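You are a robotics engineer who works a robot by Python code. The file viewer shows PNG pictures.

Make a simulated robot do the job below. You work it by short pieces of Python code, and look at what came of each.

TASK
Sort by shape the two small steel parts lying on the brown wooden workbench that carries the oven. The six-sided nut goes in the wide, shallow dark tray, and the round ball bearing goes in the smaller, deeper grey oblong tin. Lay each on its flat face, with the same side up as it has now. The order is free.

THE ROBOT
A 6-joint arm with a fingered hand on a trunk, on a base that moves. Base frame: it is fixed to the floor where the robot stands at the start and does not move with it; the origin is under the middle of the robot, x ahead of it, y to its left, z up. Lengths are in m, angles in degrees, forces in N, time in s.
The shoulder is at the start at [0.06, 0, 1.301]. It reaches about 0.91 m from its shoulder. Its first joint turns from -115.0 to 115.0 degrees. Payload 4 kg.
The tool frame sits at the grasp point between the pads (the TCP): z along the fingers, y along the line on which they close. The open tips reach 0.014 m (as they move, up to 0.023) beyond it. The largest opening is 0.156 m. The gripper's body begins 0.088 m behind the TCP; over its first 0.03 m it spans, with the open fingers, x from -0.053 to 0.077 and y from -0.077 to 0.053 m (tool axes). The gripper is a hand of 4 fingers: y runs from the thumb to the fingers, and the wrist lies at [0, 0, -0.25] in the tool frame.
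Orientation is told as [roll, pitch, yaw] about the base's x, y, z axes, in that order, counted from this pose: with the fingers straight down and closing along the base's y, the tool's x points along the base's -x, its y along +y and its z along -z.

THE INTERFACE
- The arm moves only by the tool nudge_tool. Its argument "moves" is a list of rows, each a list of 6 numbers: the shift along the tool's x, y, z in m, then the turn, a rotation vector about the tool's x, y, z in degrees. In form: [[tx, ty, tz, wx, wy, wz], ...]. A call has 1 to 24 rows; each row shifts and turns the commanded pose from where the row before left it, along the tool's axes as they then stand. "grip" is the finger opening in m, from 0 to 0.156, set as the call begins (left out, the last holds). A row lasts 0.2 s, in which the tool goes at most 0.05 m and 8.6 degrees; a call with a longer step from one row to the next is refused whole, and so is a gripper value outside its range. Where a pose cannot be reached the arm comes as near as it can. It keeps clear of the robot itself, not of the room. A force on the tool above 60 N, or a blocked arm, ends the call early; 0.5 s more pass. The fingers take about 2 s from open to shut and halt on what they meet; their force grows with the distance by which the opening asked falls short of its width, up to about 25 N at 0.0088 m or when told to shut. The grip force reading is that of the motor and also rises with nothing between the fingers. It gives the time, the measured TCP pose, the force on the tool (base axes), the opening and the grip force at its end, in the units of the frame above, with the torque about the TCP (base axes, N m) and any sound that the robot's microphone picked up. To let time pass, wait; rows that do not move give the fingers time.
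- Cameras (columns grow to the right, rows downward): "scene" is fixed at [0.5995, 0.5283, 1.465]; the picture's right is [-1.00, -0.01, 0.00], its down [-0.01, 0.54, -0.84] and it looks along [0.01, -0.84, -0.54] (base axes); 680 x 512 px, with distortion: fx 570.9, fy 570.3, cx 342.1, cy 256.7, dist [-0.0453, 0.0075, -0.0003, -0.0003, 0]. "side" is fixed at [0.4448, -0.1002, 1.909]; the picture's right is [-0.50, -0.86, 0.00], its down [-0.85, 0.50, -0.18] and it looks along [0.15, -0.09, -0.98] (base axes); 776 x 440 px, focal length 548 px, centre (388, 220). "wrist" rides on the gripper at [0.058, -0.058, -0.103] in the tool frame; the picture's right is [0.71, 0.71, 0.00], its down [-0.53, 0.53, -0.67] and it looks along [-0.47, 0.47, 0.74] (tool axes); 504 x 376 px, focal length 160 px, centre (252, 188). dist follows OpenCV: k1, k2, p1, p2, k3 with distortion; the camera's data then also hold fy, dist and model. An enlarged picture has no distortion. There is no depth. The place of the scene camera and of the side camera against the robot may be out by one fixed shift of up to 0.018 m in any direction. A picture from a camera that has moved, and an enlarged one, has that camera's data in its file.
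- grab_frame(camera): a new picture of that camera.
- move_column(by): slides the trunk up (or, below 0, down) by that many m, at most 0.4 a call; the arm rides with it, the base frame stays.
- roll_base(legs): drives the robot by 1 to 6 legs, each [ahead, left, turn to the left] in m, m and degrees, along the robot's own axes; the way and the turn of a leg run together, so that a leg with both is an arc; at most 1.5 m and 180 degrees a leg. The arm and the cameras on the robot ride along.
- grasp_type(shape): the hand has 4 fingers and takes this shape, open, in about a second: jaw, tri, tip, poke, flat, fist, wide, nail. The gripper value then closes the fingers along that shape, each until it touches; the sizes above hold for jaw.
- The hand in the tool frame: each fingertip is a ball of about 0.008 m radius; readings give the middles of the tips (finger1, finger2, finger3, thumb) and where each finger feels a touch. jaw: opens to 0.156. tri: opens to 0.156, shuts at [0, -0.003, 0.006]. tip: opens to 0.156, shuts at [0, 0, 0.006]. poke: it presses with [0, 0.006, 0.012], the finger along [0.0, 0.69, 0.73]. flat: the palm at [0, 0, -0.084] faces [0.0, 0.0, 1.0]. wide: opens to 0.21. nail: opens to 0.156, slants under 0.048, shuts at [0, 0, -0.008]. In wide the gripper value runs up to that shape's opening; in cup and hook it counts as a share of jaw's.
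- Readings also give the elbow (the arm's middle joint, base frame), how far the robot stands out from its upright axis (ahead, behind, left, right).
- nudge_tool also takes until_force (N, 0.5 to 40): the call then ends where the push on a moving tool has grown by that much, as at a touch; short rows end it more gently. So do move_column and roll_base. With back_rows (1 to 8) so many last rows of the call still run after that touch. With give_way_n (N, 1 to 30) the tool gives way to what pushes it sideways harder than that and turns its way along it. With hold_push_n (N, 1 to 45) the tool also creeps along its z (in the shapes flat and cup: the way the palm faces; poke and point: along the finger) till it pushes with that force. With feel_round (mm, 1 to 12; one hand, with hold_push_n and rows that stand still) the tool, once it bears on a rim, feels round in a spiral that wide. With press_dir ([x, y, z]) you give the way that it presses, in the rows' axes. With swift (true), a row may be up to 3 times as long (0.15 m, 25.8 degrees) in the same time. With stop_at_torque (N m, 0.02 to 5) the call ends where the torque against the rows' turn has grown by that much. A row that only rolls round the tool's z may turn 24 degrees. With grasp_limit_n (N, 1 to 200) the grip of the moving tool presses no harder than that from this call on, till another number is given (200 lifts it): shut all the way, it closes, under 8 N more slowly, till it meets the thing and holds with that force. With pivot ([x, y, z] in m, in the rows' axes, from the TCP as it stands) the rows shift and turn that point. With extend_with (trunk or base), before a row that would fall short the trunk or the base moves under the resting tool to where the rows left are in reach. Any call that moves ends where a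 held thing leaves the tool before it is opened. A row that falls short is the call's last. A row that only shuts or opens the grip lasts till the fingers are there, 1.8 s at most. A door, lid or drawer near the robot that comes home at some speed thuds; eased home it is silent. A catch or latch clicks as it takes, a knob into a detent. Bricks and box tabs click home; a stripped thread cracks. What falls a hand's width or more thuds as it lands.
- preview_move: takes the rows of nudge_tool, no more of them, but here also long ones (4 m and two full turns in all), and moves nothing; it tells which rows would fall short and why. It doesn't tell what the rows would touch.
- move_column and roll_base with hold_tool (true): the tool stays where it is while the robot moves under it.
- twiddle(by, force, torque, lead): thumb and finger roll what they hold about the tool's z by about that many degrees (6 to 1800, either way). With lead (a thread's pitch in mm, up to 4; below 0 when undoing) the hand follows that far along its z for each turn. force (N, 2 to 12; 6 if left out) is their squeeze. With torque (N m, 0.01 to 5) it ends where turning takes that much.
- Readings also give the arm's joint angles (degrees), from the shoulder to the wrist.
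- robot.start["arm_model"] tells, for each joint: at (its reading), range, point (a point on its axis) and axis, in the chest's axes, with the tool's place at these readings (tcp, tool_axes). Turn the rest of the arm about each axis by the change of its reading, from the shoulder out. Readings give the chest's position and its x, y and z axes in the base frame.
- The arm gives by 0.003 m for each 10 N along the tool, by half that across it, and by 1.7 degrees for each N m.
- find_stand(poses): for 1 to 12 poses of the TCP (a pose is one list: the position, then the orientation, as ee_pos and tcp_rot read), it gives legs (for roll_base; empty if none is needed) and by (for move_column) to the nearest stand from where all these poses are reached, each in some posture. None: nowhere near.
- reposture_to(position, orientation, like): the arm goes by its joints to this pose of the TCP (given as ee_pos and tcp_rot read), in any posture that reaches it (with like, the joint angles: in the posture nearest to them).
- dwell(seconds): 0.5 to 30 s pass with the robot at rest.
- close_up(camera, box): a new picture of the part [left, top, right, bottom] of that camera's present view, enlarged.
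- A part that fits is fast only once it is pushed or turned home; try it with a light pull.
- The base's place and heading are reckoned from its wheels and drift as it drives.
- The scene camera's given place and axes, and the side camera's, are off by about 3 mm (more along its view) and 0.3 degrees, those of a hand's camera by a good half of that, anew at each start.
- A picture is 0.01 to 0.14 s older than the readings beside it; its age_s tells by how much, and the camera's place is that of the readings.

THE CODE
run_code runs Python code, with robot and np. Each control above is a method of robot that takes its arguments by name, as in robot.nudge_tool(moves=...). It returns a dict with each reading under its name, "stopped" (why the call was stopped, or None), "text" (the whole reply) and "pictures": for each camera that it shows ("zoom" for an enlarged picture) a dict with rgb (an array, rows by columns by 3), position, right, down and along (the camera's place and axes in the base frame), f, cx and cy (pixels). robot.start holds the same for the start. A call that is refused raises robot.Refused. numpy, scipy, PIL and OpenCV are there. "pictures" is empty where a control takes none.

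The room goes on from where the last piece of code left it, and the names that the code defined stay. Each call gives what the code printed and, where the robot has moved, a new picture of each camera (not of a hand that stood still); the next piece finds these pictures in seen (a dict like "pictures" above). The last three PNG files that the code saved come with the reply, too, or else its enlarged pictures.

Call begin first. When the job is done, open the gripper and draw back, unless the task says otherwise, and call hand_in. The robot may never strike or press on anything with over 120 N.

Request:
begin()

```text
The code runs in /workdir/runs/start0.
t: 0.0
ee_pos: [0.2706, -0.3453, 1.1309]
tcp_rot: [0.1, 0.0, 0.0]
force: [-0.2, 1.3, -0.1]
torque: [-0.02, -0.02, -0.01]
opening: 0.1559
finger_force: 0.0
shape: jaw
fingertips: [[0.0861, 0.0005, 0.0058], [0.0, 0.0855, 0.006], [-0.0858, 0.0001, 0.0063], [0.0001, -0.0858, 0.0065]]
joint angles: [58.5, 16.0, 0.0, 116.1, 0.0, 47.9, -148.5]
elbow: [0.1233, -0.1032, 1.5897]
trunk travel left (down, up): [-0.856, 0.134]
robot x, y, heading: [-0.0023, 0.0025, 0.0]
stands out: [0.366, 0.322, 0.372, 0.44]
chest position: [0.0005, 0.0009, 1.3007]
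chest axes: [[1.0, 0.0, 0.0], [0.0, 1.0, 0.0], [0.0, 0.0, 1.0]]
at 0 s; pictures: scene, wrist, side
```

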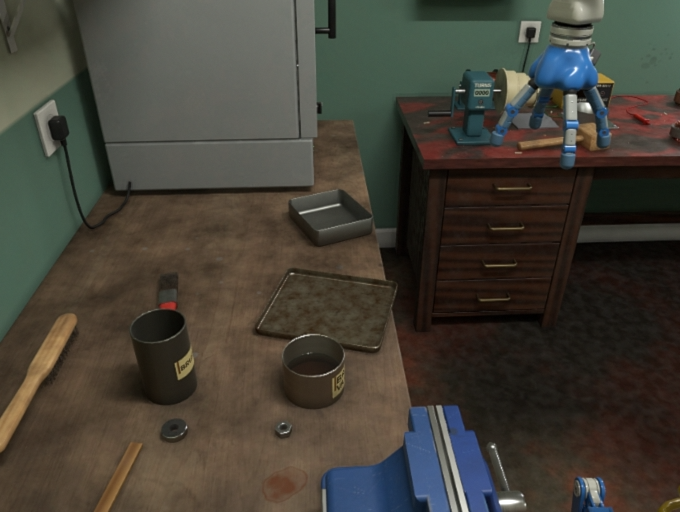

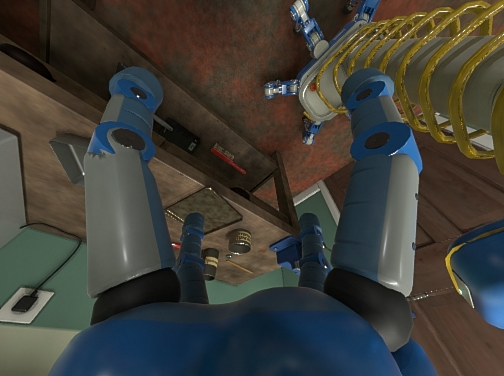

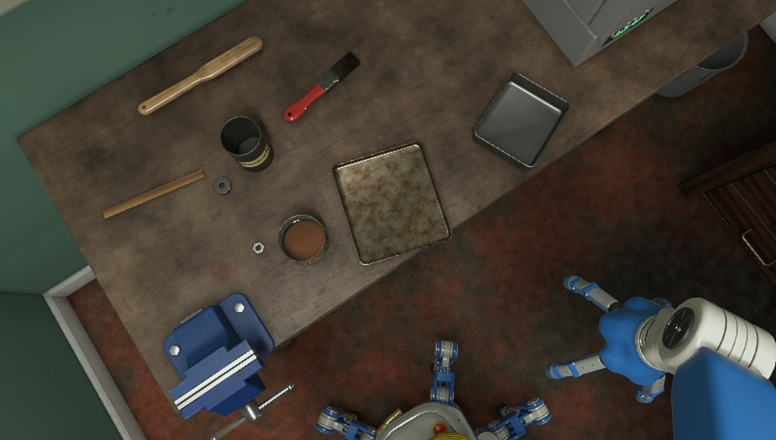

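```python
import json
s=robot.start
for k,v in s.items():
    if k not in('pictures',): print(k, v)
for c,p in s['pictures'].items():
    print(c,{k:v for k,v in p.items() if k!='rgb'})
from PIL import Image
def save(p,name): Image.fromarray(np.asarray(p['rgb']).astype(np.uint8)).save(name)
a=robot.close_up(camera='scene',box=[140,390,320,470]); save(a['pictures']['zoom'],'a.png')
b=robot.close_up(camera='side',box=[190,160,310,280]); save(b['pictures']['zoom'],'b.png')
print(a['text']); print({k:v for k,v in a['pictures']['zoom'].items() if k!='rgb'}, a['pictures']['zoom']['rgb'].shape)
```

```text
stopped None
text t: 0.0
ee_pos: [0.2706, -0.3453, 1.1309]
tcp_rot: [0.1, 0.0, 0.0]
force: [-0.2, 1.3, -0.1]
torque: [-0.02, -0.02, -0.01]
opening: 0.1559
finger_force: 0.0
shape: jaw
fingertips: [[0.0861, 0.0005, 0.0058], [0.0, 0.0855, 0.006], [-0.0858, 0.0001, 0.0063], [0.0001, -0.0858, 0.0065]]
joint angles: [58.5, 16.0, 0.0, 116.1, 0.0, 47.9, -148.5]
elbow: [0.1233, -0.1032, 1.5897]
trunk travel left (down, up): [-0.856, 0.134]
robot x, y, heading: [-0.0023, 0.0025, 0.0]
stands out: [0.366, 0.322, 0.372, 0.44]
chest position: [0.0005, 0.0009, 1.3007]
chest axes: [[1.0, 0.0, 0.0], [0.0, 1.0, 0.0], [0.0, 0.0, 1.0]]
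t 0.0
ee_pos [0.2706, -0.3453, 1.1309]
tcp_rot [0.1, 0.0, 0.0]
force [-0.2, 1.3, -0.1]
torque [-0.02, -0.02, -0.01]
opening 0.1559
finger_force 0.0
shape jaw
fingertips [[0.0861, 0.0005, 0.0058], [0.0, 0.0855, 0.006], [-0.0858, 0.0001, 0.0063], [0.0001, -0.0858, 0.0065]]
joint angles [58.5, 16.0, 0.0, 116.1, 0.0, 47.9, -148.5]
elbow [0.1233, -0.1032, 1.5897]
trunk travel left (down, up) [-0.856, 0.134]
robot x, y, heading [-0.0023, 0.0025, 0.0]
stands out [0.366, 0.322, 0.372, 0.44]
chest position [0.0005, 0.0009, 1.3007]
chest axes [[1.0, 0.0, 0.0], [0.0, 1.0, 0.0], [0.0, 0.0, 1.0]]
arm_model {'at': [58.54, 16.0, 0.0, 116.12, -0.01, 47.89, -148.54], 'range': [[-112.0, 112.0], [-18.0, 155.0], [0.0, 0.0], [2.0, 147.0], [-164.0, 164.0], [-115.0, 115.0], [-172.0, 172.0]], 'point': [[0.06, 0.0, -0.1], [0.06, 0.0, 0.0], [0.0734, -0.0219, 0.0895], [0.123, -0.1029, 0.2881], [0.1791, -0.1946, 0.2401], [0.2711, -0.3451, 0.0806], [0.2711, -0.3451, 0.0106]], 'axis': [[0.0, 0.0, -1.0], [0.853, 0.5219, 0.0], [0.0, 0.0, 0.0], [0.853, 0.5219, 0.0], [0.3871, -0.6328, -0.6707], [0.853, 0.5219, -0.0001], [-0.0001, 0.0, -1.0]], 'slides': [False, False, False, False, False, False, False], 'tcp': [0.2711, -0.3451, -0.1697], 'tool_axes': [[-1.0, 0.0, 0.0001], [0.0, 1.0, 0.0], [-0.0001, 0.0, -1.0]]}
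scene {'position': array([0.5995, 0.5283, 1.465 ]), 'right': array([-0.9999, -0.0138,  0.    ]), 'down': array([-0.0074,  0.5353, -0.8446]), 'along': array([ 0.0116, -0.8445, -0.5354]), 'f': 570.9, 'cx': 342.1, 'cy': 256.7, 'fy': 570.3, 'dist': array([-0.0453,  0.0075, -0.0003, -0.0003,  0.    ]), 'model': 'radial', 'age_s': 0.081}
wrist {'position': array([ 0.2148, -0.403 ,  1.2339]), 'right': array([-7.073e-01,  7.069e-01, -7.000e-04]), 'down': array([0.5262, 0.5271, 0.6673]), 'along': array([ 0.4721,  0.4716, -0.7448]), 'f': 159.9, 'cx': 252.0, 'cy': 188.0, 'age_s': 0.024}
side {'position': array([ 0.4448, -0.1002,  1.909 ]), 'right': array([-0.5029, -0.8643,  0.    ]), 'down': array([-0.8509,  0.4951, -0.1755]), 'along': array([ 0.1517, -0.0882, -0.9845]), 'f': 548.4, 'cx': 388.0, 'cy': 220.0, 'age_s': 0.071}
3.73 times; it has an f, cx and cy of its own
{'position': array([0.5995, 0.5283, 1.465 ]), 'right': array([-0.9999, -0.0138,  0.    ]), 'down': array([-0.0074,  0.5353, -0.8446]), 'along': array([ 0.0116, -0.8445, -0.5354]), 'f': 2129.4, 'cx': 762.7, 'cy': -396.2, 'age_s': 0.081} (513, 680, 3)
at 0 s; pictures: a.png, b.png
```

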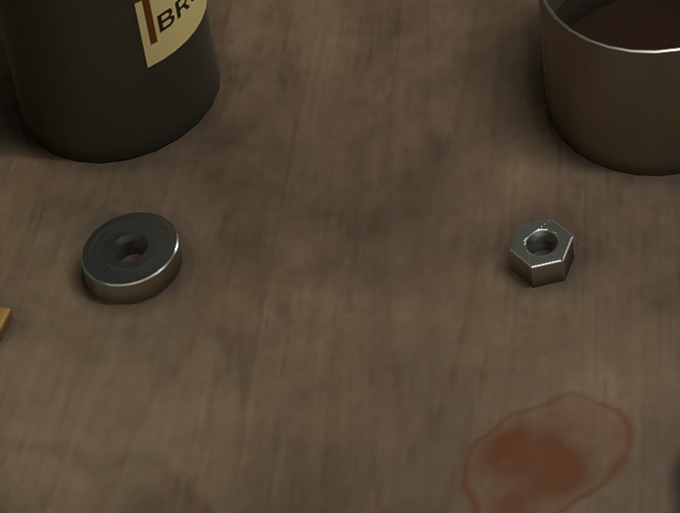

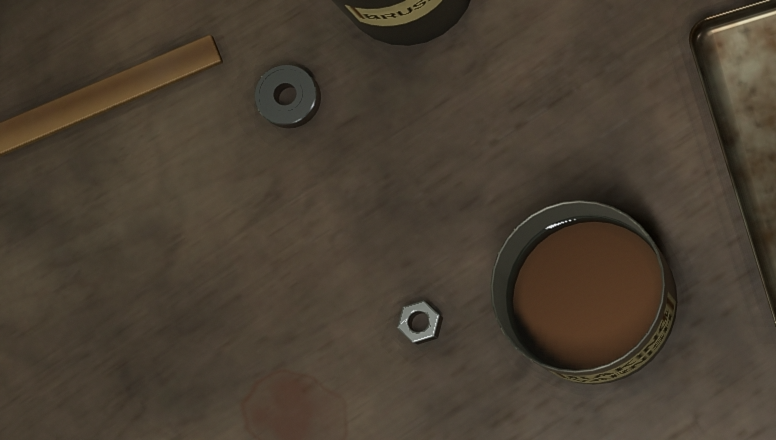

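```python
import cv2
np.set_printoptions(precision=4,suppress=True)
def ray(p,u,v):
    if 'dist' in p and p['dist'] is not None:
        K=np.array([[p['f'],0,p['cx']],[0,p.get('fy',p['f']),p['cy']],[0,0,1]])
        x,y=cv2.undistortPoints(np.array([[[u,v]]],float),K,np.array(p['dist']))[0,0]
    else:
        x=(u-p['cx'])/p['f']; y=(v-p['cy'])/p['f']
    d=np.array(p['along'])+x*np.array(p['right'])+y*np.array(p['down'])
    return np.array(p['position']),d/np.linalg.norm(d)
def tri(*obs):
    A=np.zeros((3,3));B=np.zeros(3);rs=[]
    for p,u,v in obs:
        o,d=ray(p,u,v);M=np.eye(3)-np.outer(d,d);A+=M;B+=M@o;rs.append((o,M))
    X=np.linalg.solve(A,B)
    return X,[round(float(np.linalg.norm(M@(X-o))),4) for o,M in rs]
def onz(p,u,v,z):
    o,d=ray(p,u,v);return o+d*(z-o[2])/d[2]
def proj(p,X):
    r=np.array(X)-p['position'];z=r@p['along'];x=r@p['right']/z;y=r@p['down']/z
    if 'dist' in p:
        k1,k2,p1,p2,k3=p['dist'];r2=x*x+y*y;g=1+k1*r2+k2*r2*r2
        x,y=x*g+2*p1*x*y+p2*(r2+2*x*x),y*g+p1*(r2+2*y*y)+2*p2*x*y
    return np.array([p['cx']+p['f']*x,p['cy']+p.get('fy',p['f'])*y])
A=a['pictures']['zoom'];B=b['pictures']['zoom']
S0=s['pictures']['scene'];D0=s['pictures']['side']
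print('nut top',tri((A,541,243),(B,418,321)))
print('brg top',tri((A,130,248),(B,286,94)))
print('can rust',tri((S0,314,355),(D0,302,238)))
print('can brush',tri((S0,158,326),(D0,240,135)))
for n,sc,sd in [('tray',(290,268),(418,143)),('tray',(397,283),(451,236)),('tray',(379,350),(364,265)),('tray',(256,330),(333,166)),('tin',(289,200),(515,72)),('tin',(340,189),(569,104)),('tin',(373,217),(530,168)),('tin',(318,231),(473,134))]:
    print(n,tri((S0,*sc),(D0,*sd)))
print('vise',tri((S0,435,406),(D0,255,354)))
c=robot.close_up(camera='side',box=[320,50,590,280]); save(c['pictures']['zoom'],'a.png')
d=robot.close_up(camera='scene',box=[240,170,420,360]); save(d['pictures']['zoom'],'b.png')
```

```text
nut top (array([0.6781, 0.0428, 0.9029]), [0.0023, 0.0023])
brg top (array([0.8155, 0.0468, 0.9031]), [0.0016, 0.0016])
can rust (array([ 0.6428, -0.0388,  0.9504]), [0.0018, 0.0018])
can brush (array([ 0.843 , -0.0353,  1.0003]), [0.0001, 0.0001])
tray (array([ 0.7016, -0.3148,  0.9054]), [0.002, 0.002])
tray (array([ 0.5157, -0.2764,  0.902 ]), [0.0006, 0.0006])
tray (array([ 0.5519, -0.1104,  0.8966]), [0.0018, 0.0018])
tray (array([ 0.7427, -0.1527,  0.8982]), [0.0009, 0.0009])
tin (array([ 0.7243, -0.5435,  0.925 ]), [0.0013, 0.0013])
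tin (array([ 0.6182, -0.5969,  0.9255]), [0.0014, 0.0014])
tin (array([ 0.5503, -0.4642,  0.9286]), [0.002, 0.002])
tin (array([ 0.6575, -0.4073,  0.9288]), [0.0004, 0.0004])
vise (array([0.5051, 0.1099, 1.0153]), [0.0032, 0.0032])
at 0 s; pictures: a.png, b.png
```

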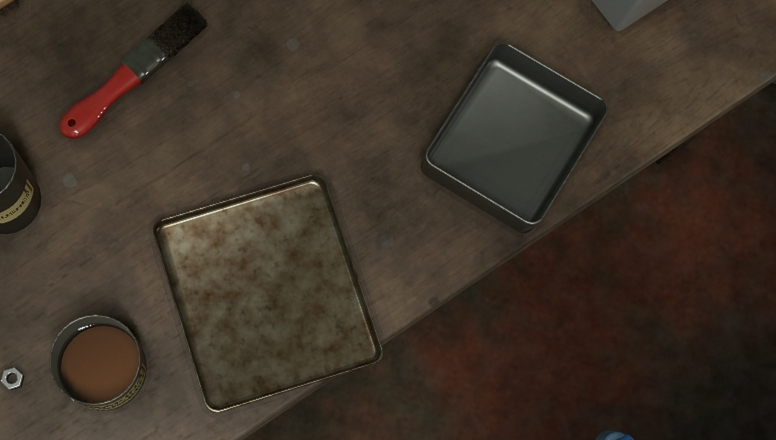

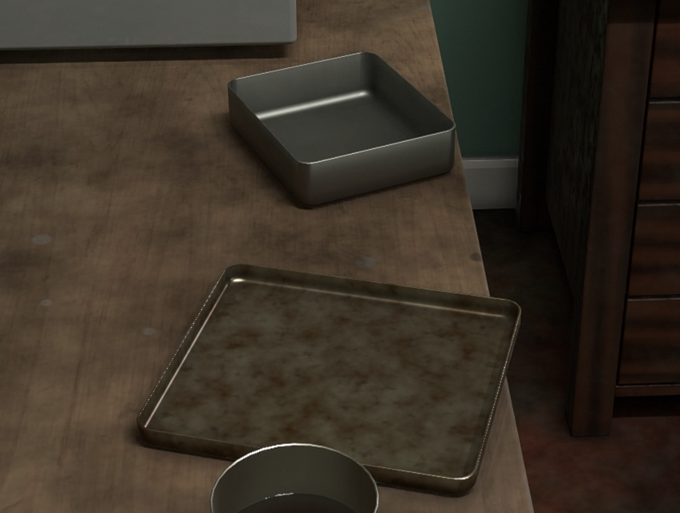

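```python
r=robot.grasp_type(shape='nail'); print(r['text'])
r=robot.nudge_tool(moves=[[0]*6]*8,grip=0.042); print(r['text'])
for yaw in (0,90,-90,180,45,-45):
    for P in ([0.678,0.043,0.895],[0.815,0.047,0.895],[0.63,-0.21,0.895],[0.637,-0.50,0.895]):
        try: print(yaw,P,robot.find_stand(poses=[P+[0,0,yaw]])['text'])
        except Exception as e: print(yaw,P,e)
```

```text
t: 0.9
ee_pos: [0.2705, -0.3453, 1.131]
tcp_rot: [0.1, 0.0, 0.0]
force: [-0.3, -0.7, -0.1]
torque: [0.01, -0.01, -0.01]
opening: 0.156
finger_force: 0.1
shape: nail
fingertips: [[0.1083, -0.0003, -0.0054], [0.0, 0.0855, 0.006], [-0.108, 0.0004, -0.0064], [0.0001, -0.0858, 0.0065]]
joint angles: [58.5, 16.0, 0.0, 116.1, 0.0, 47.9, -148.5]
elbow: [0.1233, -0.1032, 1.5897]
trunk travel left (down, up): [-0.856, 0.134]
robot x, y, heading: [-0.0023, 0.0025, 0.0]
stands out: [0.391, 0.322, 0.372, 0.441]
chest position: [0.0004, 0.0009, 1.3007]
chest axes: [[1.0, 0.0, 0.0001], [0.0, 1.0, 0.0], [-0.0001, 0.0, 1.0]]
t: 4.8
ee_pos: [0.2706, -0.3453, 1.1309]
tcp_rot: [0.1, 0.0, 0.0]
force: [0.3, -0.6, 0.0]
mean force: [-0.13, 0.08, -0.07]
torque: [0.0, 0.01, 0.0]
opening: 0.0417
finger_force: 0.0
shape: nail
fingertips: [[0.1135, 0.0, -0.0103], [-0.0013, 0.0286, -0.0079], [-0.1139, 0.0, -0.0107], [-0.0004, -0.0297, -0.0077]]
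joint angles: [58.5, 16.0, 0.0, 116.1, 0.0, 47.9, -148.5]
elbow: [0.1233, -0.1032, 1.5897]
joints allow a turn about the tool's z of: [320.0, -20.0]
trunk travel left (down, up): [-0.856, 0.134]
robot x, y, heading: [-0.0023, 0.0025, 0.0]
stands out: [0.396, 0.322, 0.372, 0.428]
chest position: [0.0005, 0.0009, 1.3007]
chest axes: [[1.0, 0.0, 0.0], [0.0, 1.0, 0.0], [0.0, 0.0, 1.0]]
0 [0.678, 0.043, 0.895] legs: [[0.15, 0.0, 0.0]]
by: 0.0
0 [0.815, 0.047, 0.895] legs: [[0.15, 0.0, 0.0]]
by: -0.1
0 [0.63, -0.21, 0.895] legs: [[0.075, -0.075, 0.0]]
by: 0.0
0 [0.637, -0.5, 0.895] legs: [[0.15, -0.225, 0.0]]
by: 0.0
90 [0.678, 0.043, 0.895] legs: [[0.15, -0.075, 0.0]]
by: 0.0
90 [0.815, 0.047, 0.895] legs: [[0.3, 0.375, 0.0], [0.0, 0.0, -30.0]]
by: -0.1
90 [0.63, -0.21, 0.895] legs: [[0.075, -0.075, 0.0]]
by: 0.0
90 [0.637, -0.5, 0.895] legs: [[0.15, -0.225, 0.0]]
by: 0.0
-90 [0.678, 0.043, 0.895] legs: [[0.15, 0.0, 0.0]]
by: 0.0
-90 [0.815, 0.047, 0.895] legs: [[0.15, 0.0, 0.0]]
by: -0.1
-90 [0.63, -0.21, 0.895] legs: [[0.075, -0.075, 0.0]]
by: 0.0
-90 [0.637, -0.5, 0.895] legs: [[0.15, -0.225, 0.0]]
by: 0.0
180 [0.678, 0.043, 0.895] legs: [[0.15, 0.0, 0.0]]
by: 0.0
180 [0.815, 0.047, 0.895] legs: [[0.15, 0.0, 0.0]]
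by: -0.1
180 [0.63, -0.21, 0.895] legs: [[0.075, -0.075, 0.0]]
by: 0.0
180 [0.637, -0.5, 0.895] legs: [[0.15, -0.225, 0.0]]
by: 0.0
45 [0.678, 0.043, 0.895] legs: [[0.15, 0.0, 0.0]]
by: 0.0
45 [0.815, 0.047, 0.895] legs: [[0.15, 0.0, 0.0]]
by: -0.1
45 [0.63, -0.21, 0.895] legs: [[0.075, -0.075, 0.0]]
by: 0.0
45 [0.637, -0.5, 0.895] legs: [[0.15, -0.225, 0.0]]
by: 0.0
-45 [0.678, 0.043, 0.895] legs: [[0.15, 0.0, 0.0]]
by: 0.0
-45 [0.815, 0.047, 0.895] legs: [[0.15, 0.0, 0.0]]
by: -0.1
-45 [0.63, -0.21, 0.895] legs: [[0.075, -0.075, 0.0]]
by: 0.0
-45 [0.637, -0.5, 0.895] legs: [[0.15, -0.225, 0.0]]
by: 0.0
at 5 s; pictures: scene, wrist, side
```

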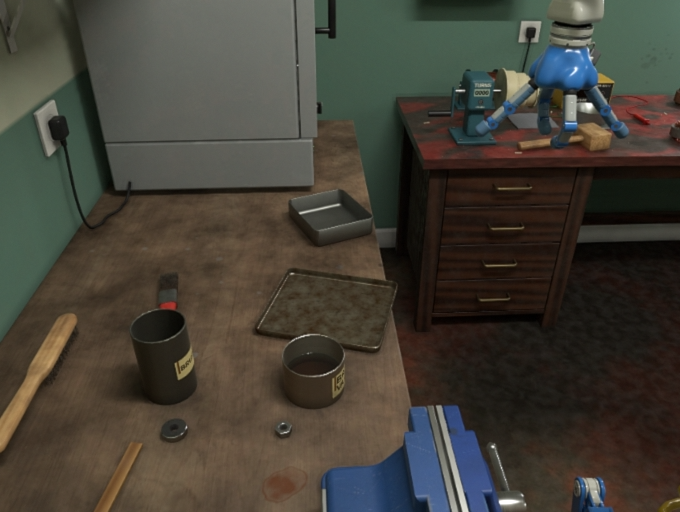

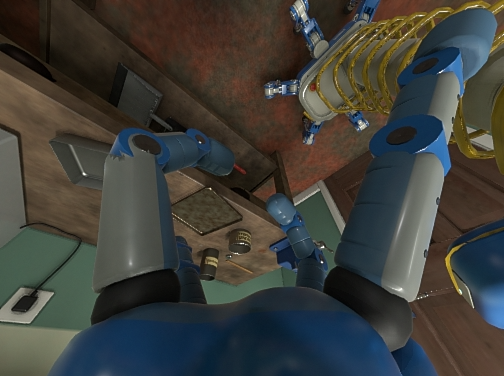

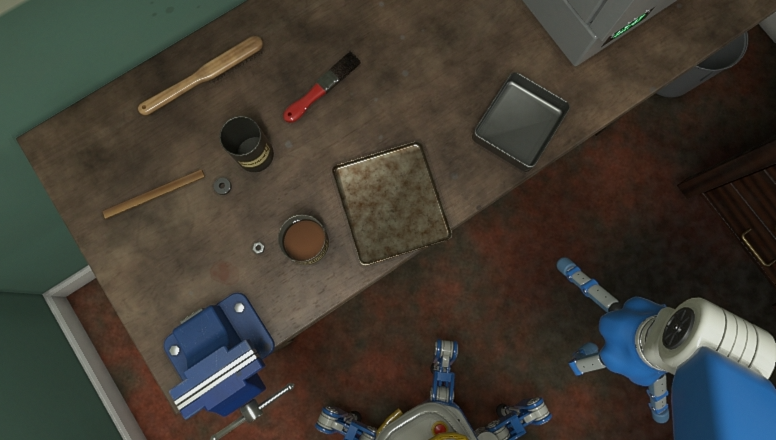

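```python
def ortho(p,x0,x1,y0,y1,z,res=0.001,grid=0.05):
    xs=np.arange(x1,x0,-res);ys=np.arange(y1,y0,-res)
    Y,X=np.meshgrid(ys,xs)
    R=np.stack([X,Y,np.full_like(X,z)],-1)-p['position']
    zz=R@p['along'];x=R@p['right']/zz;y=R@p['down']/zz
    if 'dist' in p:
        k1,k2,p1,p2,k3=p['dist'];r2=x*x+y*y;g=1+k1*r2+k2*r2*r2;x=x*g;y=y*g
    im=cv2.remap(np.asarray(p['rgb']).astype(np.uint8),(p['cx']+p['f']*x).astype(np.float32),(p['cy']+p.get('fy',p['f'])*y).astype(np.float32),cv2.INTER_CUBIC)
    im=np.ascontiguousarray(im)
    if grid:
        for gx in np.arange(np.ceil(x0/grid)*grid,x1,grid):
            r_=int(round((x1-gx)/res));cv2.line(im,(0,r_),(12,r_),(255,255,0),1);cv2.putText(im,'%.3f'%gx,(14,r_+4),0,0.35,(255,255,0),1)
        for gy in np.arange(np.ceil(y0/grid)*grid,y1,grid):
            c_=int(round((y1-gy)/res));cv2.line(im,(c_,0),(c_,12),(255,255,0),1);cv2.putText(im,'%.3f'%gy,(c_-18,24),0,0.35,(255,255,0),1)
        for gx in np.arange(np.ceil(x0/grid)*grid,x1,grid):
            for gy in np.arange(np.ceil(y0/grid)*grid,y1,grid):
                cv2.circle(im,(int(round((y1-gy)/res)),int(round((x1-gx)/res))),1,(255,255,0),-1)
    return im
Image.fromarray(ortho(D0,0.35,1.1,-0.75,0.35,0.893)).save('o.png')
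H1=robot.close_up(camera='scene',box=[460,0,660,170])['pictures']['zoom'];save(H1,'a.png')
r=robot.grasp_type(shape='jaw')
r=robot.nudge_tool(moves=[[0]*6]*8,grip=0.045); print(r['text'])
H2=robot.close_up(camera='scene',box=[460,0,660,170])['pictures']['zoom'];save(H2,'b.png')
```

```text
t: 9.6
ee_pos: [0.2706, -0.3453, 1.1309]
tcp_rot: [0.1, 0.0, 0.0]
force: [-0.1, 0.5, 0.2]
mean force: [0.08, -0.05, 0.01]
torque: [0.02, 0.04, 0.03]
opening: 0.0444
finger_force: 0.1
shape: jaw
fingertips: [[0.0299, 0.0002, 0.006], [0.0, 0.0289, 0.0066], [-0.03, 0.0004, 0.0066], [-0.0003, -0.0308, 0.0064]]
joint angles: [58.5, 16.0, 0.0, 116.1, 0.0, 47.9, -148.5]
elbow: [0.1233, -0.1032, 1.5897]
joints allow a turn about the tool's z of: [320.0, -20.0]
trunk travel left (down, up): [-0.856, 0.134]
robot x, y, heading: [-0.0023, 0.0025, 0.0]
stands out: [0.341, 0.322, 0.372, 0.428]
chest position: [0.0005, 0.0009, 1.3007]
chest axes: [[1.0, 0.0, 0.0], [0.0, 1.0, 0.0], [0.0, 0.0, 1.0]]
at 10 s; pictures: scene, wrist, side, o.png, a.png, b.png
```

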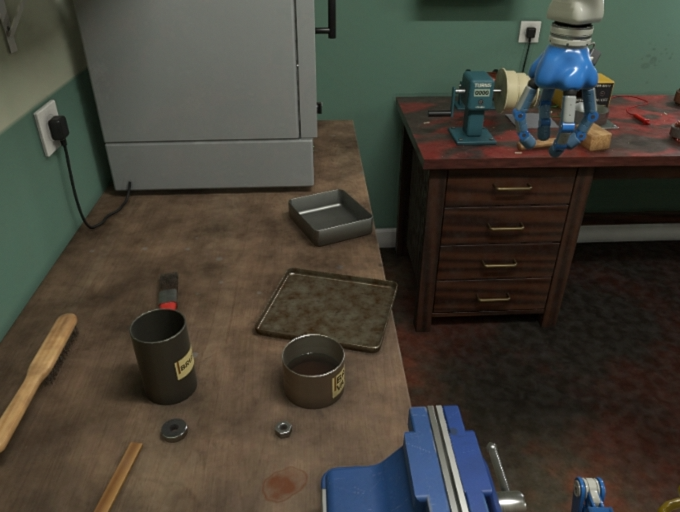

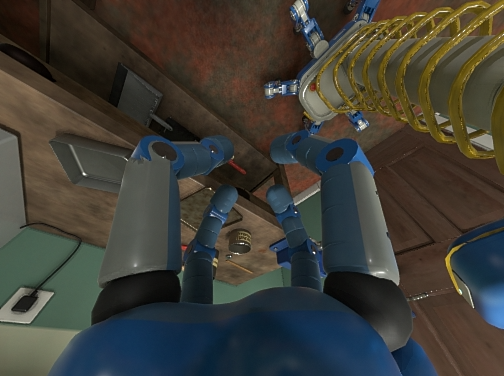

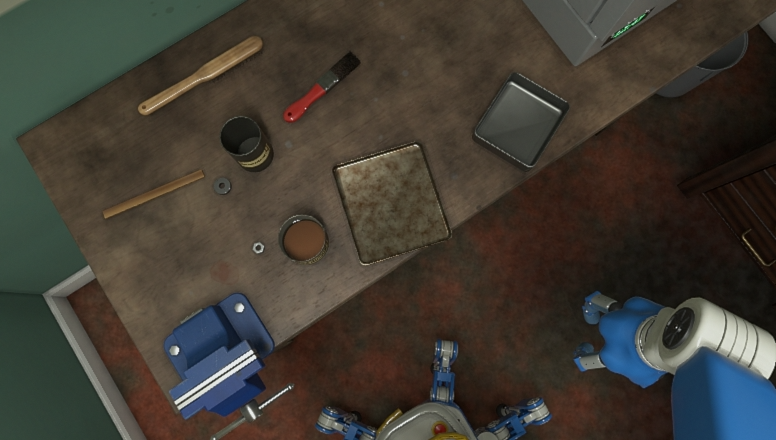

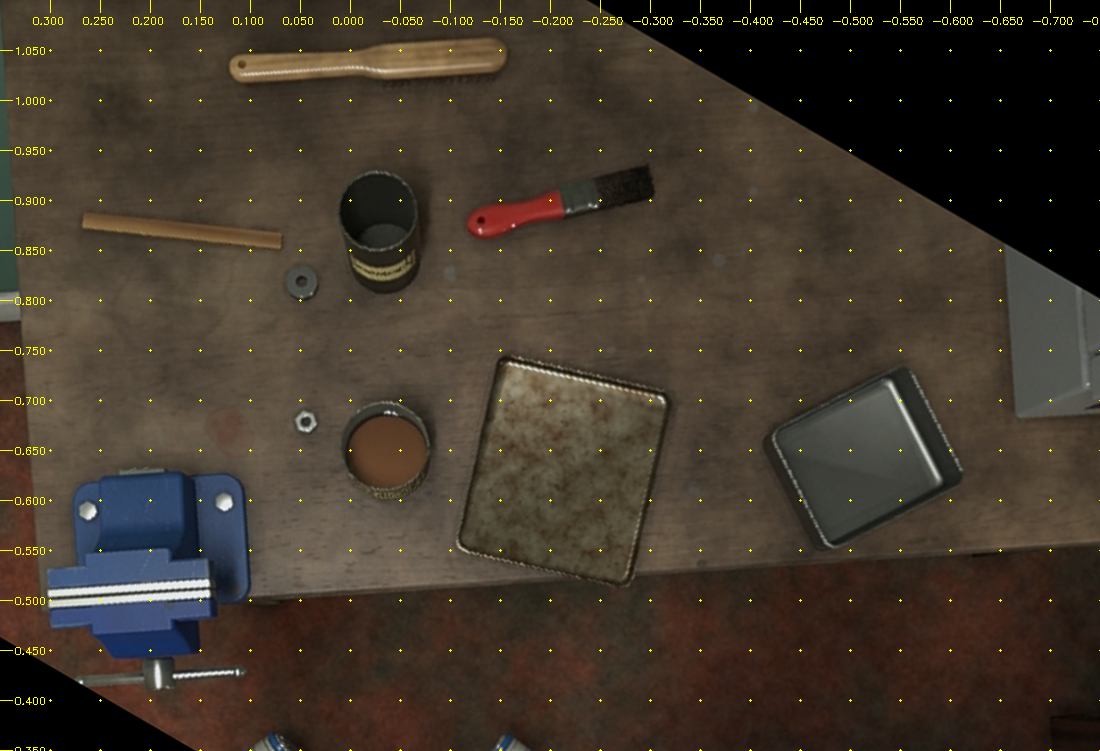

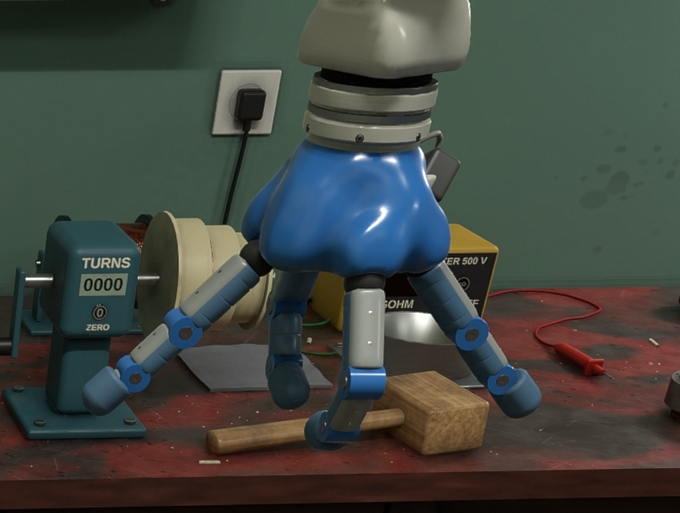

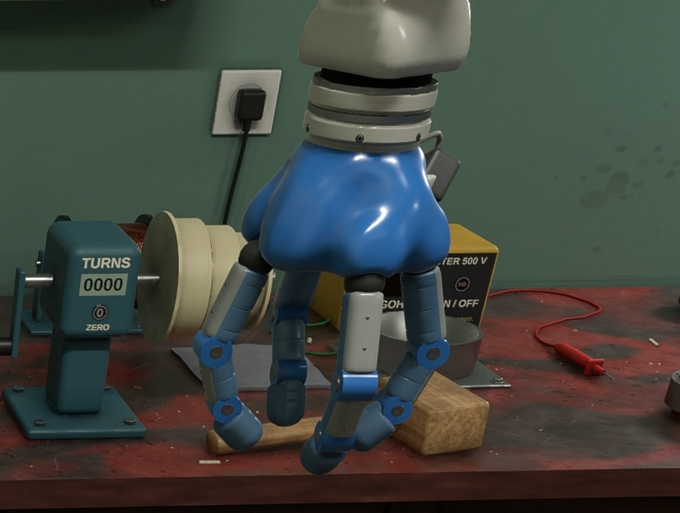

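```python
from scipy.spatial.transform import Rotation as Ro
R0=np.diag([-1.,1,-1])
def Rof(rpy): return Ro.from_euler('xyz',rpy,degrees=True).as_matrix()@R0
last=r
def st():
    global last
    last=robot.dwell(seconds=0.5);return last
def rows_to(P,rpy,step=0.03,ang=6,frm=None):
    p0=np.array(last['ee_pos']) if frm is None else np.array(frm[0]);Ra=Rof(last['tcp_rot'] if frm is None else frm[1])
    Rb=Rof(rpy) if np.ndim(rpy)==1 else rpy
    rv=Ro.from_matrix(Ra.T@Rb).as_rotvec();dp=np.array(P)-p0
    n=max(1,int(np.ceil(max(np.linalg.norm(dp)/step,np.degrees(np.linalg.norm(rv))/ang))))
    rows=[];Rc=Ra
    for i in range(n):
        rows.append([float(x) for x in list(Rc.T@dp/n)+list(np.degrees(rv)/n)]);Rc=Rc@Ro.from_rotvec(rv/n).as_matrix()
    return rows
def brief(r):
    print({k:r.get(k) for k in('t','ee_pos','tcp_rot','force','opening','finger_force','stopped')})
def go(P,rpy,step=0.03,ang=6,**kw):
    global last
    rows=rows_to(P,rpy,step,ang)
    for i in range(0,len(rows),24):
        last=robot.nudge_tool(moves=rows[i:i+24],**kw)
        if last['stopped'] or 'short' in last['text']: print(last['text']);break
    brief(last);return last
print(robot.find_stand(poses=[[0.678,0.043,0.895,0,0,22],[0.815,0.047,0.895,0,0,-26],[0.815,0.047,1.05,0,0,-26],[0.65,-0.21,0.895,0,0,-90],[0.637,-0.50,0.895,0,0,-60]])['text'])
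last=robot.roll_base(legs=[[0.15,-0.08,0]]);print(last['text'])
```

```text
legs: [[0.15, -0.075, 0.0]]
by: -0.1
t: 12.7
ee_pos: [0.4188, -0.4199, 1.131]
tcp_rot: [0.0, -0.1, 0.1]
force: [-0.1, -0.6, 0.5]
torque: [-0.04, -0.06, 0.01]
opening: 0.0447
finger_force: 0.0
shape: jaw
fingertips: [[0.0299, 0.0002, 0.006], [0.0, 0.0289, 0.0066], [-0.03, 0.0004, 0.0066], [-0.0003, -0.0308, 0.0064]]
joint angles: [58.5, 16.0, 0.0, 116.1, 0.0, 47.8, -148.5]
elbow: [0.2721, -0.1788, 1.5899]
trunk travel left (down, up): [-0.856, 0.134]
robot x, y, heading: [0.1529, -0.0783, 0.0]
stands out: [0.339, 0.322, 0.372, 0.426]
chest position: [0.1477, -0.076, 1.3014]
chest axes: [[1.0, 0.0011, 0.0026], [-0.0011, 1.0, -0.0014], [-0.0026, 0.0014, 1.0]]
at 13 s; pictures: scene, wrist, side
```

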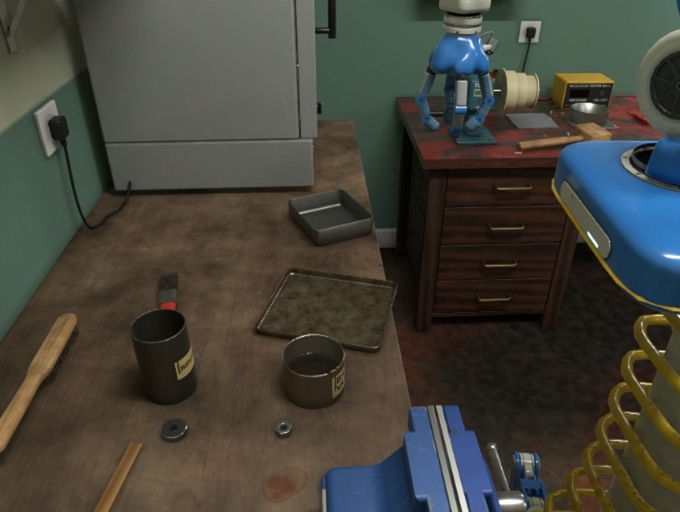

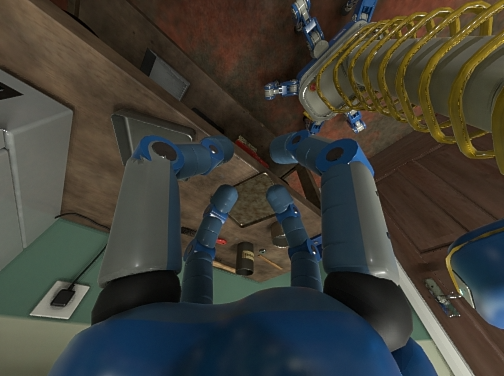

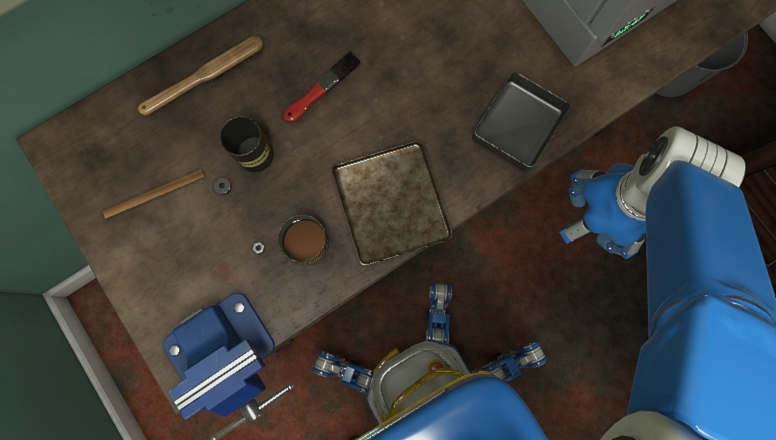

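```python
Z=robot.close_up(camera='side',box=[228,227,288,267])['pictures']['zoom']
im=ortho(Z,0.655,0.70,0.02,0.065,0.903,res=0.0001,grid=0.01);Image.fromarray(im).save('a.png')
Z2=robot.close_up(camera='scene',box=[254,407,314,452])['pictures']['zoom']
im=ortho(Z2,0.655,0.70,0.02,0.065,0.903,res=0.0001,grid=0.01);Image.fromarray(im).save('b.png')
print('chest front',onz(seen['side'],470,373,1.2))
print(robot.preview_move(moves=rows_to([0.678,0.043,1.09],[0,0,25],0.2,20))['text'])
r=go([0.678,0.043,1.09],[0,0,25]);print(r['text'])
```

```text
chest front [ 0.3344 -0.1546  1.2   ]
every row is in reach
fingertips at the last pose, as now bent (base frame): [[0.653, 0.028, 1.083], [0.668, 0.068, 1.083], [0.708, 0.053, 1.083], [0.694, 0.012, 1.083]]
{'t': 16.8, 'ee_pos': [0.6806, 0.0416, 1.0883], 'tcp_rot': [-0.2, 0.2, 24.8], 'force': [0.3, 0.8, 0.5], 'opening': 0.0447, 'finger_force': 0.0, 'stopped': None}
t: 16.8
ee_pos: [0.6806, 0.0416, 1.0883]
tcp_rot: [-0.2, 0.2, 24.8]
force: [0.3, 0.8, 0.5]
torque: [0.02, 0.02, -0.02]
opening: 0.0447
finger_force: 0.0
shape: jaw
fingertips: [[0.0299, 0.0002, 0.006], [0.0, 0.0289, 0.0066], [-0.03, 0.0004, 0.0066], [-0.0003, -0.0308, 0.0064]]
joint angles: [-14.1, 32.8, 0.0, 98.4, -0.3, 49.0, -100.4]
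elbow: [0.4014, -0.0305, 1.543]
joints allow a turn about the tool's z of: [270.0, -70.0]
trunk travel left (down, up): [-0.856, 0.134]
robot x, y, heading: [0.153, -0.0785, 0.0]
stands out: [0.598, 0.322, 0.372, 0.373]
chest position: [0.1502, -0.0773, 1.3001]
chest axes: [[1.0, 0.0011, 0.0003], [-0.0011, 1.0, 0.0002], [-0.0003, -0.0002, 1.0]]
at 17 s; pictures: scene, wrist, side, a.png, b.png
```

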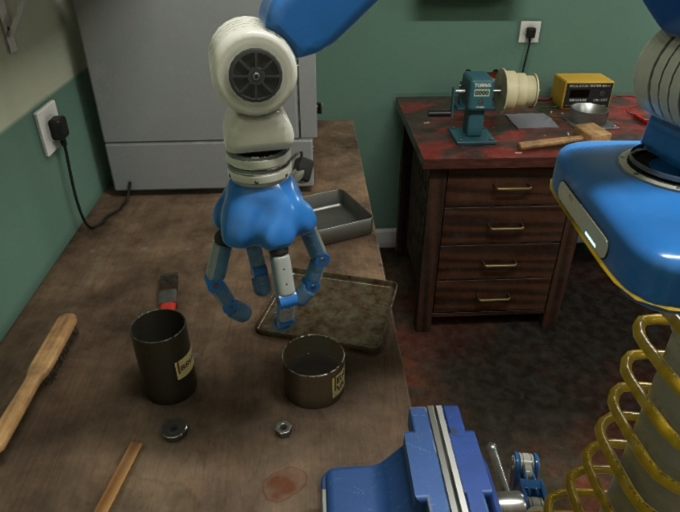

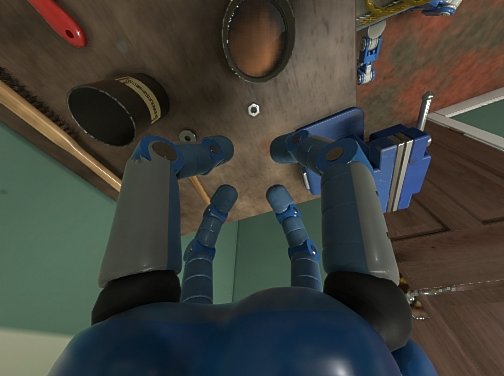

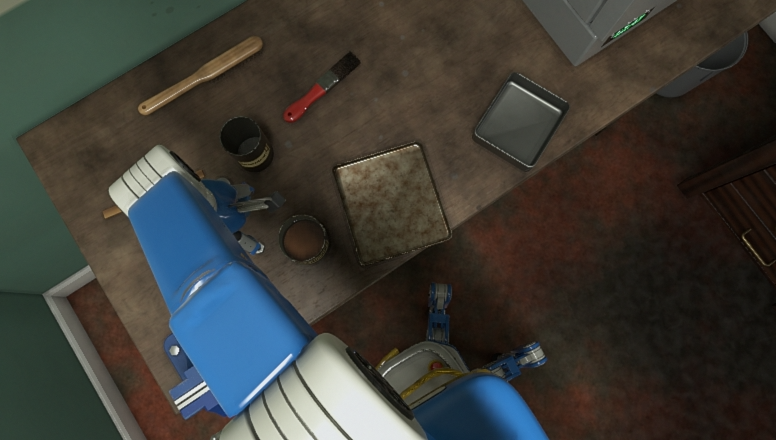

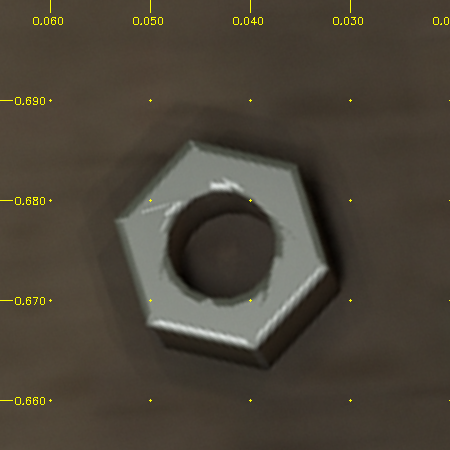

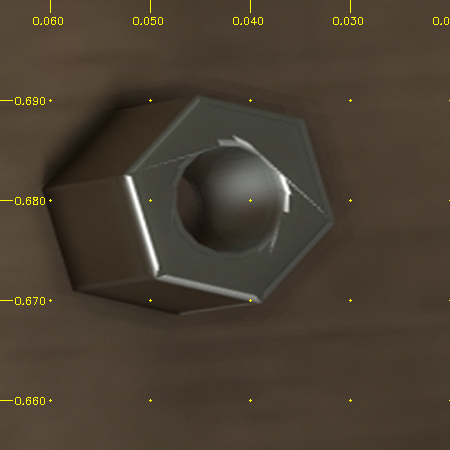

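```python
for n,uv in [('b',(253,258)),('m',(212,352)),('d',(227,410)),('t',(248,432)),('b',(422,262)),('m',(432,355)),('d',(397,410)),('t',(370,432))]:
    o,d=ray(H2,*uv);X=o+d*(-0.3453+(0.01 if n in'md' else 0)-o[1])/d[1];print(n,X-[0.2706,-0.3453,1.1309])
robot.grasp_type(shape='nail')
last=robot.nudge_tool(moves=[[0]*6]*8,grip=0.029);print(last['fingertips'])
st();brief(last)
def zoomat(cam,X,half):
    p=robot.grab_frame(camera=cam)['pictures'][cam];u,v=proj(p,X);h,w=p['rgb'].shape[:2]
    hx=half*w/h
    box=[int(max(0,u-hx)),int(max(0,v-half)),int(min(w,u+hx)),int(min(h,v+half))]
    return robot.close_up(camera=cam,box=box)['pictures']['zoom']
W1=zoomat('wrist',[0.678,0.043,0.903],32);save(W1,'a.png')
W1b=zoomat('wrist',[0.8155,0.047,0.903],32);save(W1b,'b.png')
H3=zoomat('scene',np.array(last['ee_pos'])+[0,0,0.05],90);save(H3,'c.png')
```

```text
b [0.0507 0.     0.0948]
m [0.0666 0.01   0.0483]
d [0.0533 0.01   0.0165]
t [0.0365 0.     0.0003]
b [-0.0367  0.      0.0931]
m [-0.049   0.01    0.0472]
d [-0.0375  0.01    0.017 ]
t [-0.0299  0.      0.0007]
[[0.1143, 0.0002, -0.0102], [0.0001, 0.0226, -0.0079], [-0.1133, -0.001, -0.0081], [0.0004, -0.0229, -0.0074]]
{'t': 22.5, 'ee_pos': [0.6803, 0.0394, 1.0892], 'tcp_rot': [-0.1, 0.1, 24.8], 'force': [-1.1, -0.2, 0.3], 'opening': 0.0297, 'finger_force': 0.0, 'stopped': None}
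at 22 s; pictures: scene, wrist, side, a.png, b.png, c.png
```

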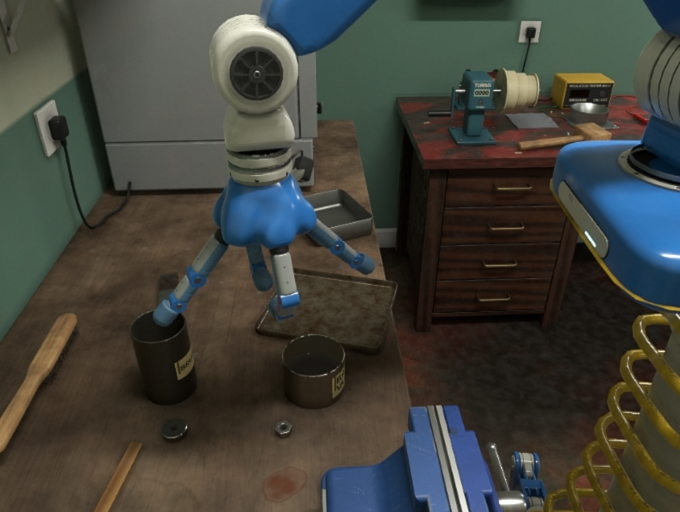

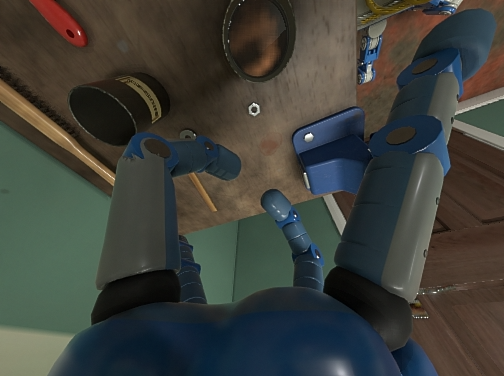

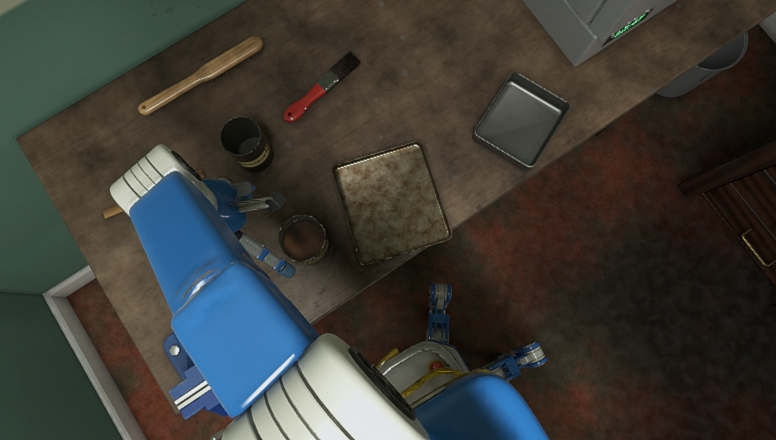

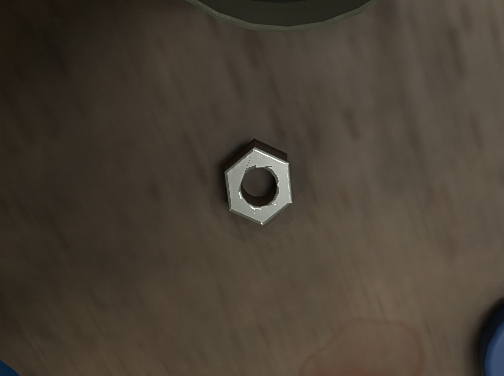

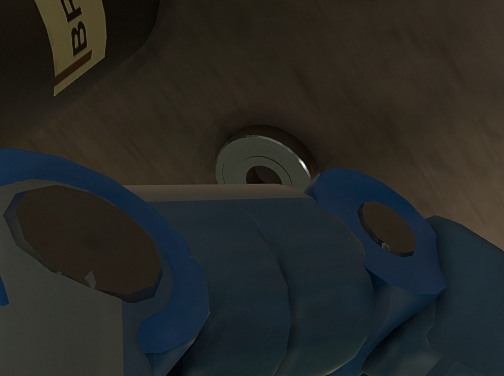

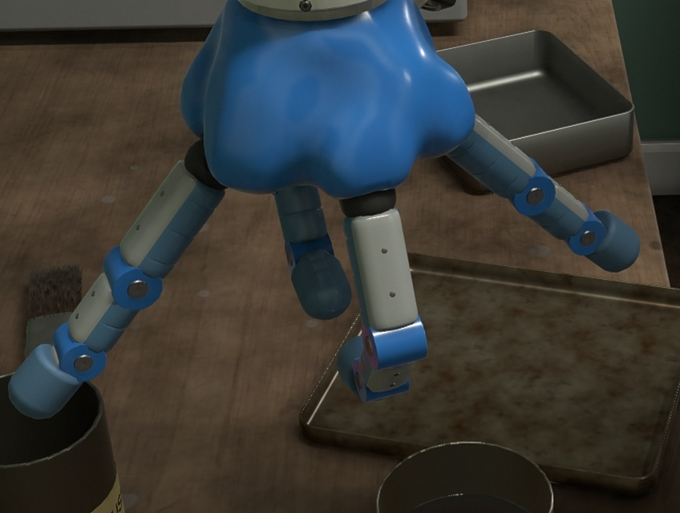

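```python
W1c=zoomat('wrist',[0.635,-0.039,0.95],60)
W1d=zoomat('wrist',[0.835,-0.035,0.98],60)
save(W1c,'w1c.png');save(W1d,'w1d.png')
go([0.70,0.043,1.07],[0,0,-100]);st();st();brief(last)
W2=zoomat('wrist',[0.672,0.043,0.90],32);save(W2,'a.png')
W2b=zoomat('wrist',[0.81,0.047,0.90],32);save(W2b,'b.png')
```

```text
{'t': 27.1, 'ee_pos': [0.7015, 0.0445, 1.0707], 'tcp_rot': [-0.1, 0.0, -99.8], 'force': [0.4, -1.0, -0.8], 'opening': 0.0297, 'finger_force': 0.1, 'stopped': None}
{'t': 28.1, 'ee_pos': [0.7016, 0.0446, 1.0706], 'tcp_rot': [-0.1, 0.0, -99.8], 'force': [-0.4, -0.6, -0.6], 'opening': 0.0297, 'finger_force': 0.0, 'stopped': None}
at 28 s; pictures: scene, wrist, side, w1d.png, a.png, b.png
```

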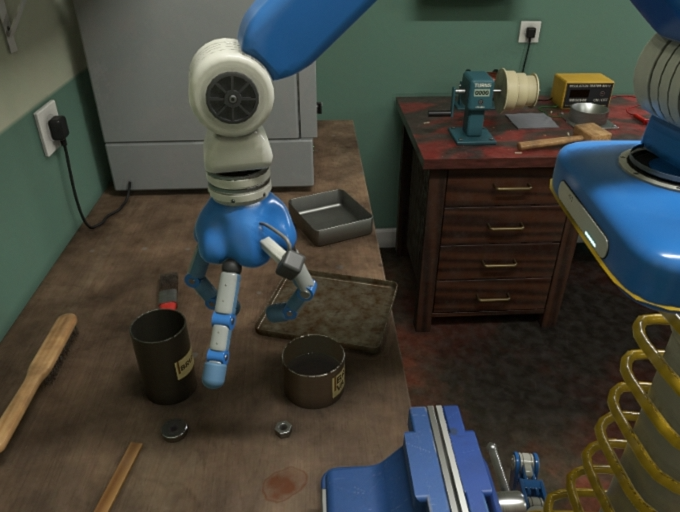

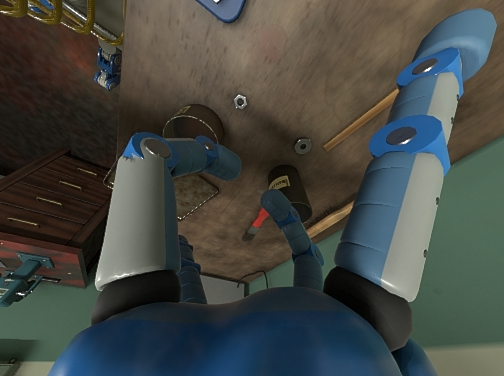

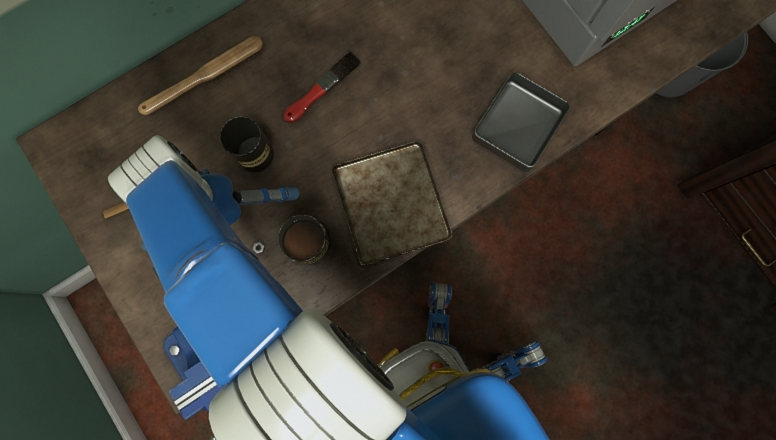

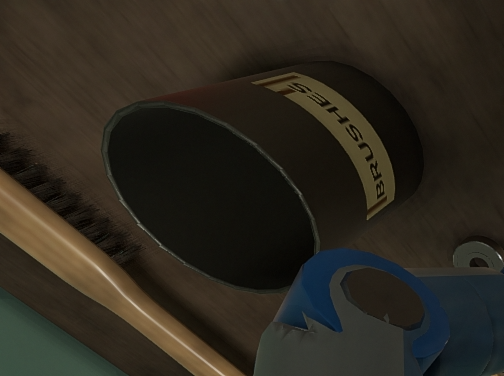

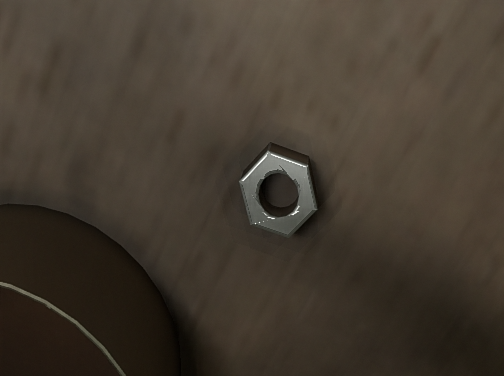

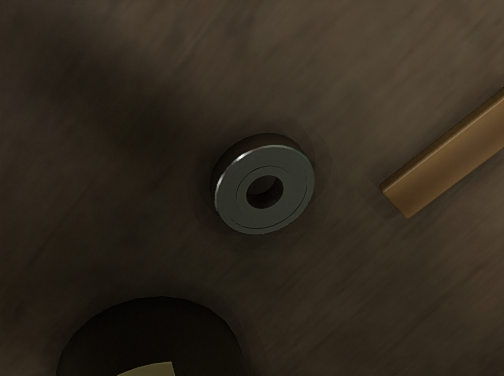

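```python
N,e=tri((W1,258.5,186),(W2,278.5,193));print('nut',N,e)
Bg,e=tri((W1b,264,181),(W2b,265,191));print('brg',Bg,e)
print(onz(W2b,265,191,N[2]))
from scipy.optimize import least_squares
def circ(pts):
    pts=np.array(pts)[:,:2];A_=np.c_[2*pts,np.ones(len(pts))];s_=np.linalg.lstsq(A_,(pts**2).sum(1),rcond=None)[0]
    return s_[:2],np.sqrt(s_[2]+s_[0]**2+s_[1]**2)
for z in (0.99,0.995,1.0,1.005):
    print(z,circ([onz(W1d,u,v,z) for u,v in [(101,148),(114,115),(138,101),(190,110),(250,143),(295,188),(316,232),(283,291),(230,285),(165,248),(120,198)]]))
print('can base',circ([onz(W2b,u,v,N[2]-0.0105) for u,v in [(56,372),(75,330),(115,304),(160,295),(210,308),(238,340),(247,372)]]))
Z3=robot.close_up(camera='scene',box=[110,290,360,450])['pictures']['zoom'];save(Z3,'a.png')
Image.open('w1c.png').save('b.png')
```

```text
nut [0.6778 0.0443 0.8921] [0.0, 0.0]
brg [0.8171 0.0478 0.8921] [0.0001, 0.0001]
[0.8172 0.0478 0.8921]
0.99 (array([ 0.8457, -0.0352]), np.float64(0.03542174461430644))
0.995 (array([ 0.8409, -0.0352]), np.float64(0.03454670151614052))
1.0 (array([ 0.8361, -0.0352]), np.float64(0.033671658417950924))
1.005 (array([ 0.8313, -0.0352]), np.float64(0.03279661531977158))
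can base (array([ 0.8452, -0.0361]), np.float64(0.0373726517668025))
at 28 s; pictures: a.png, b.png
```

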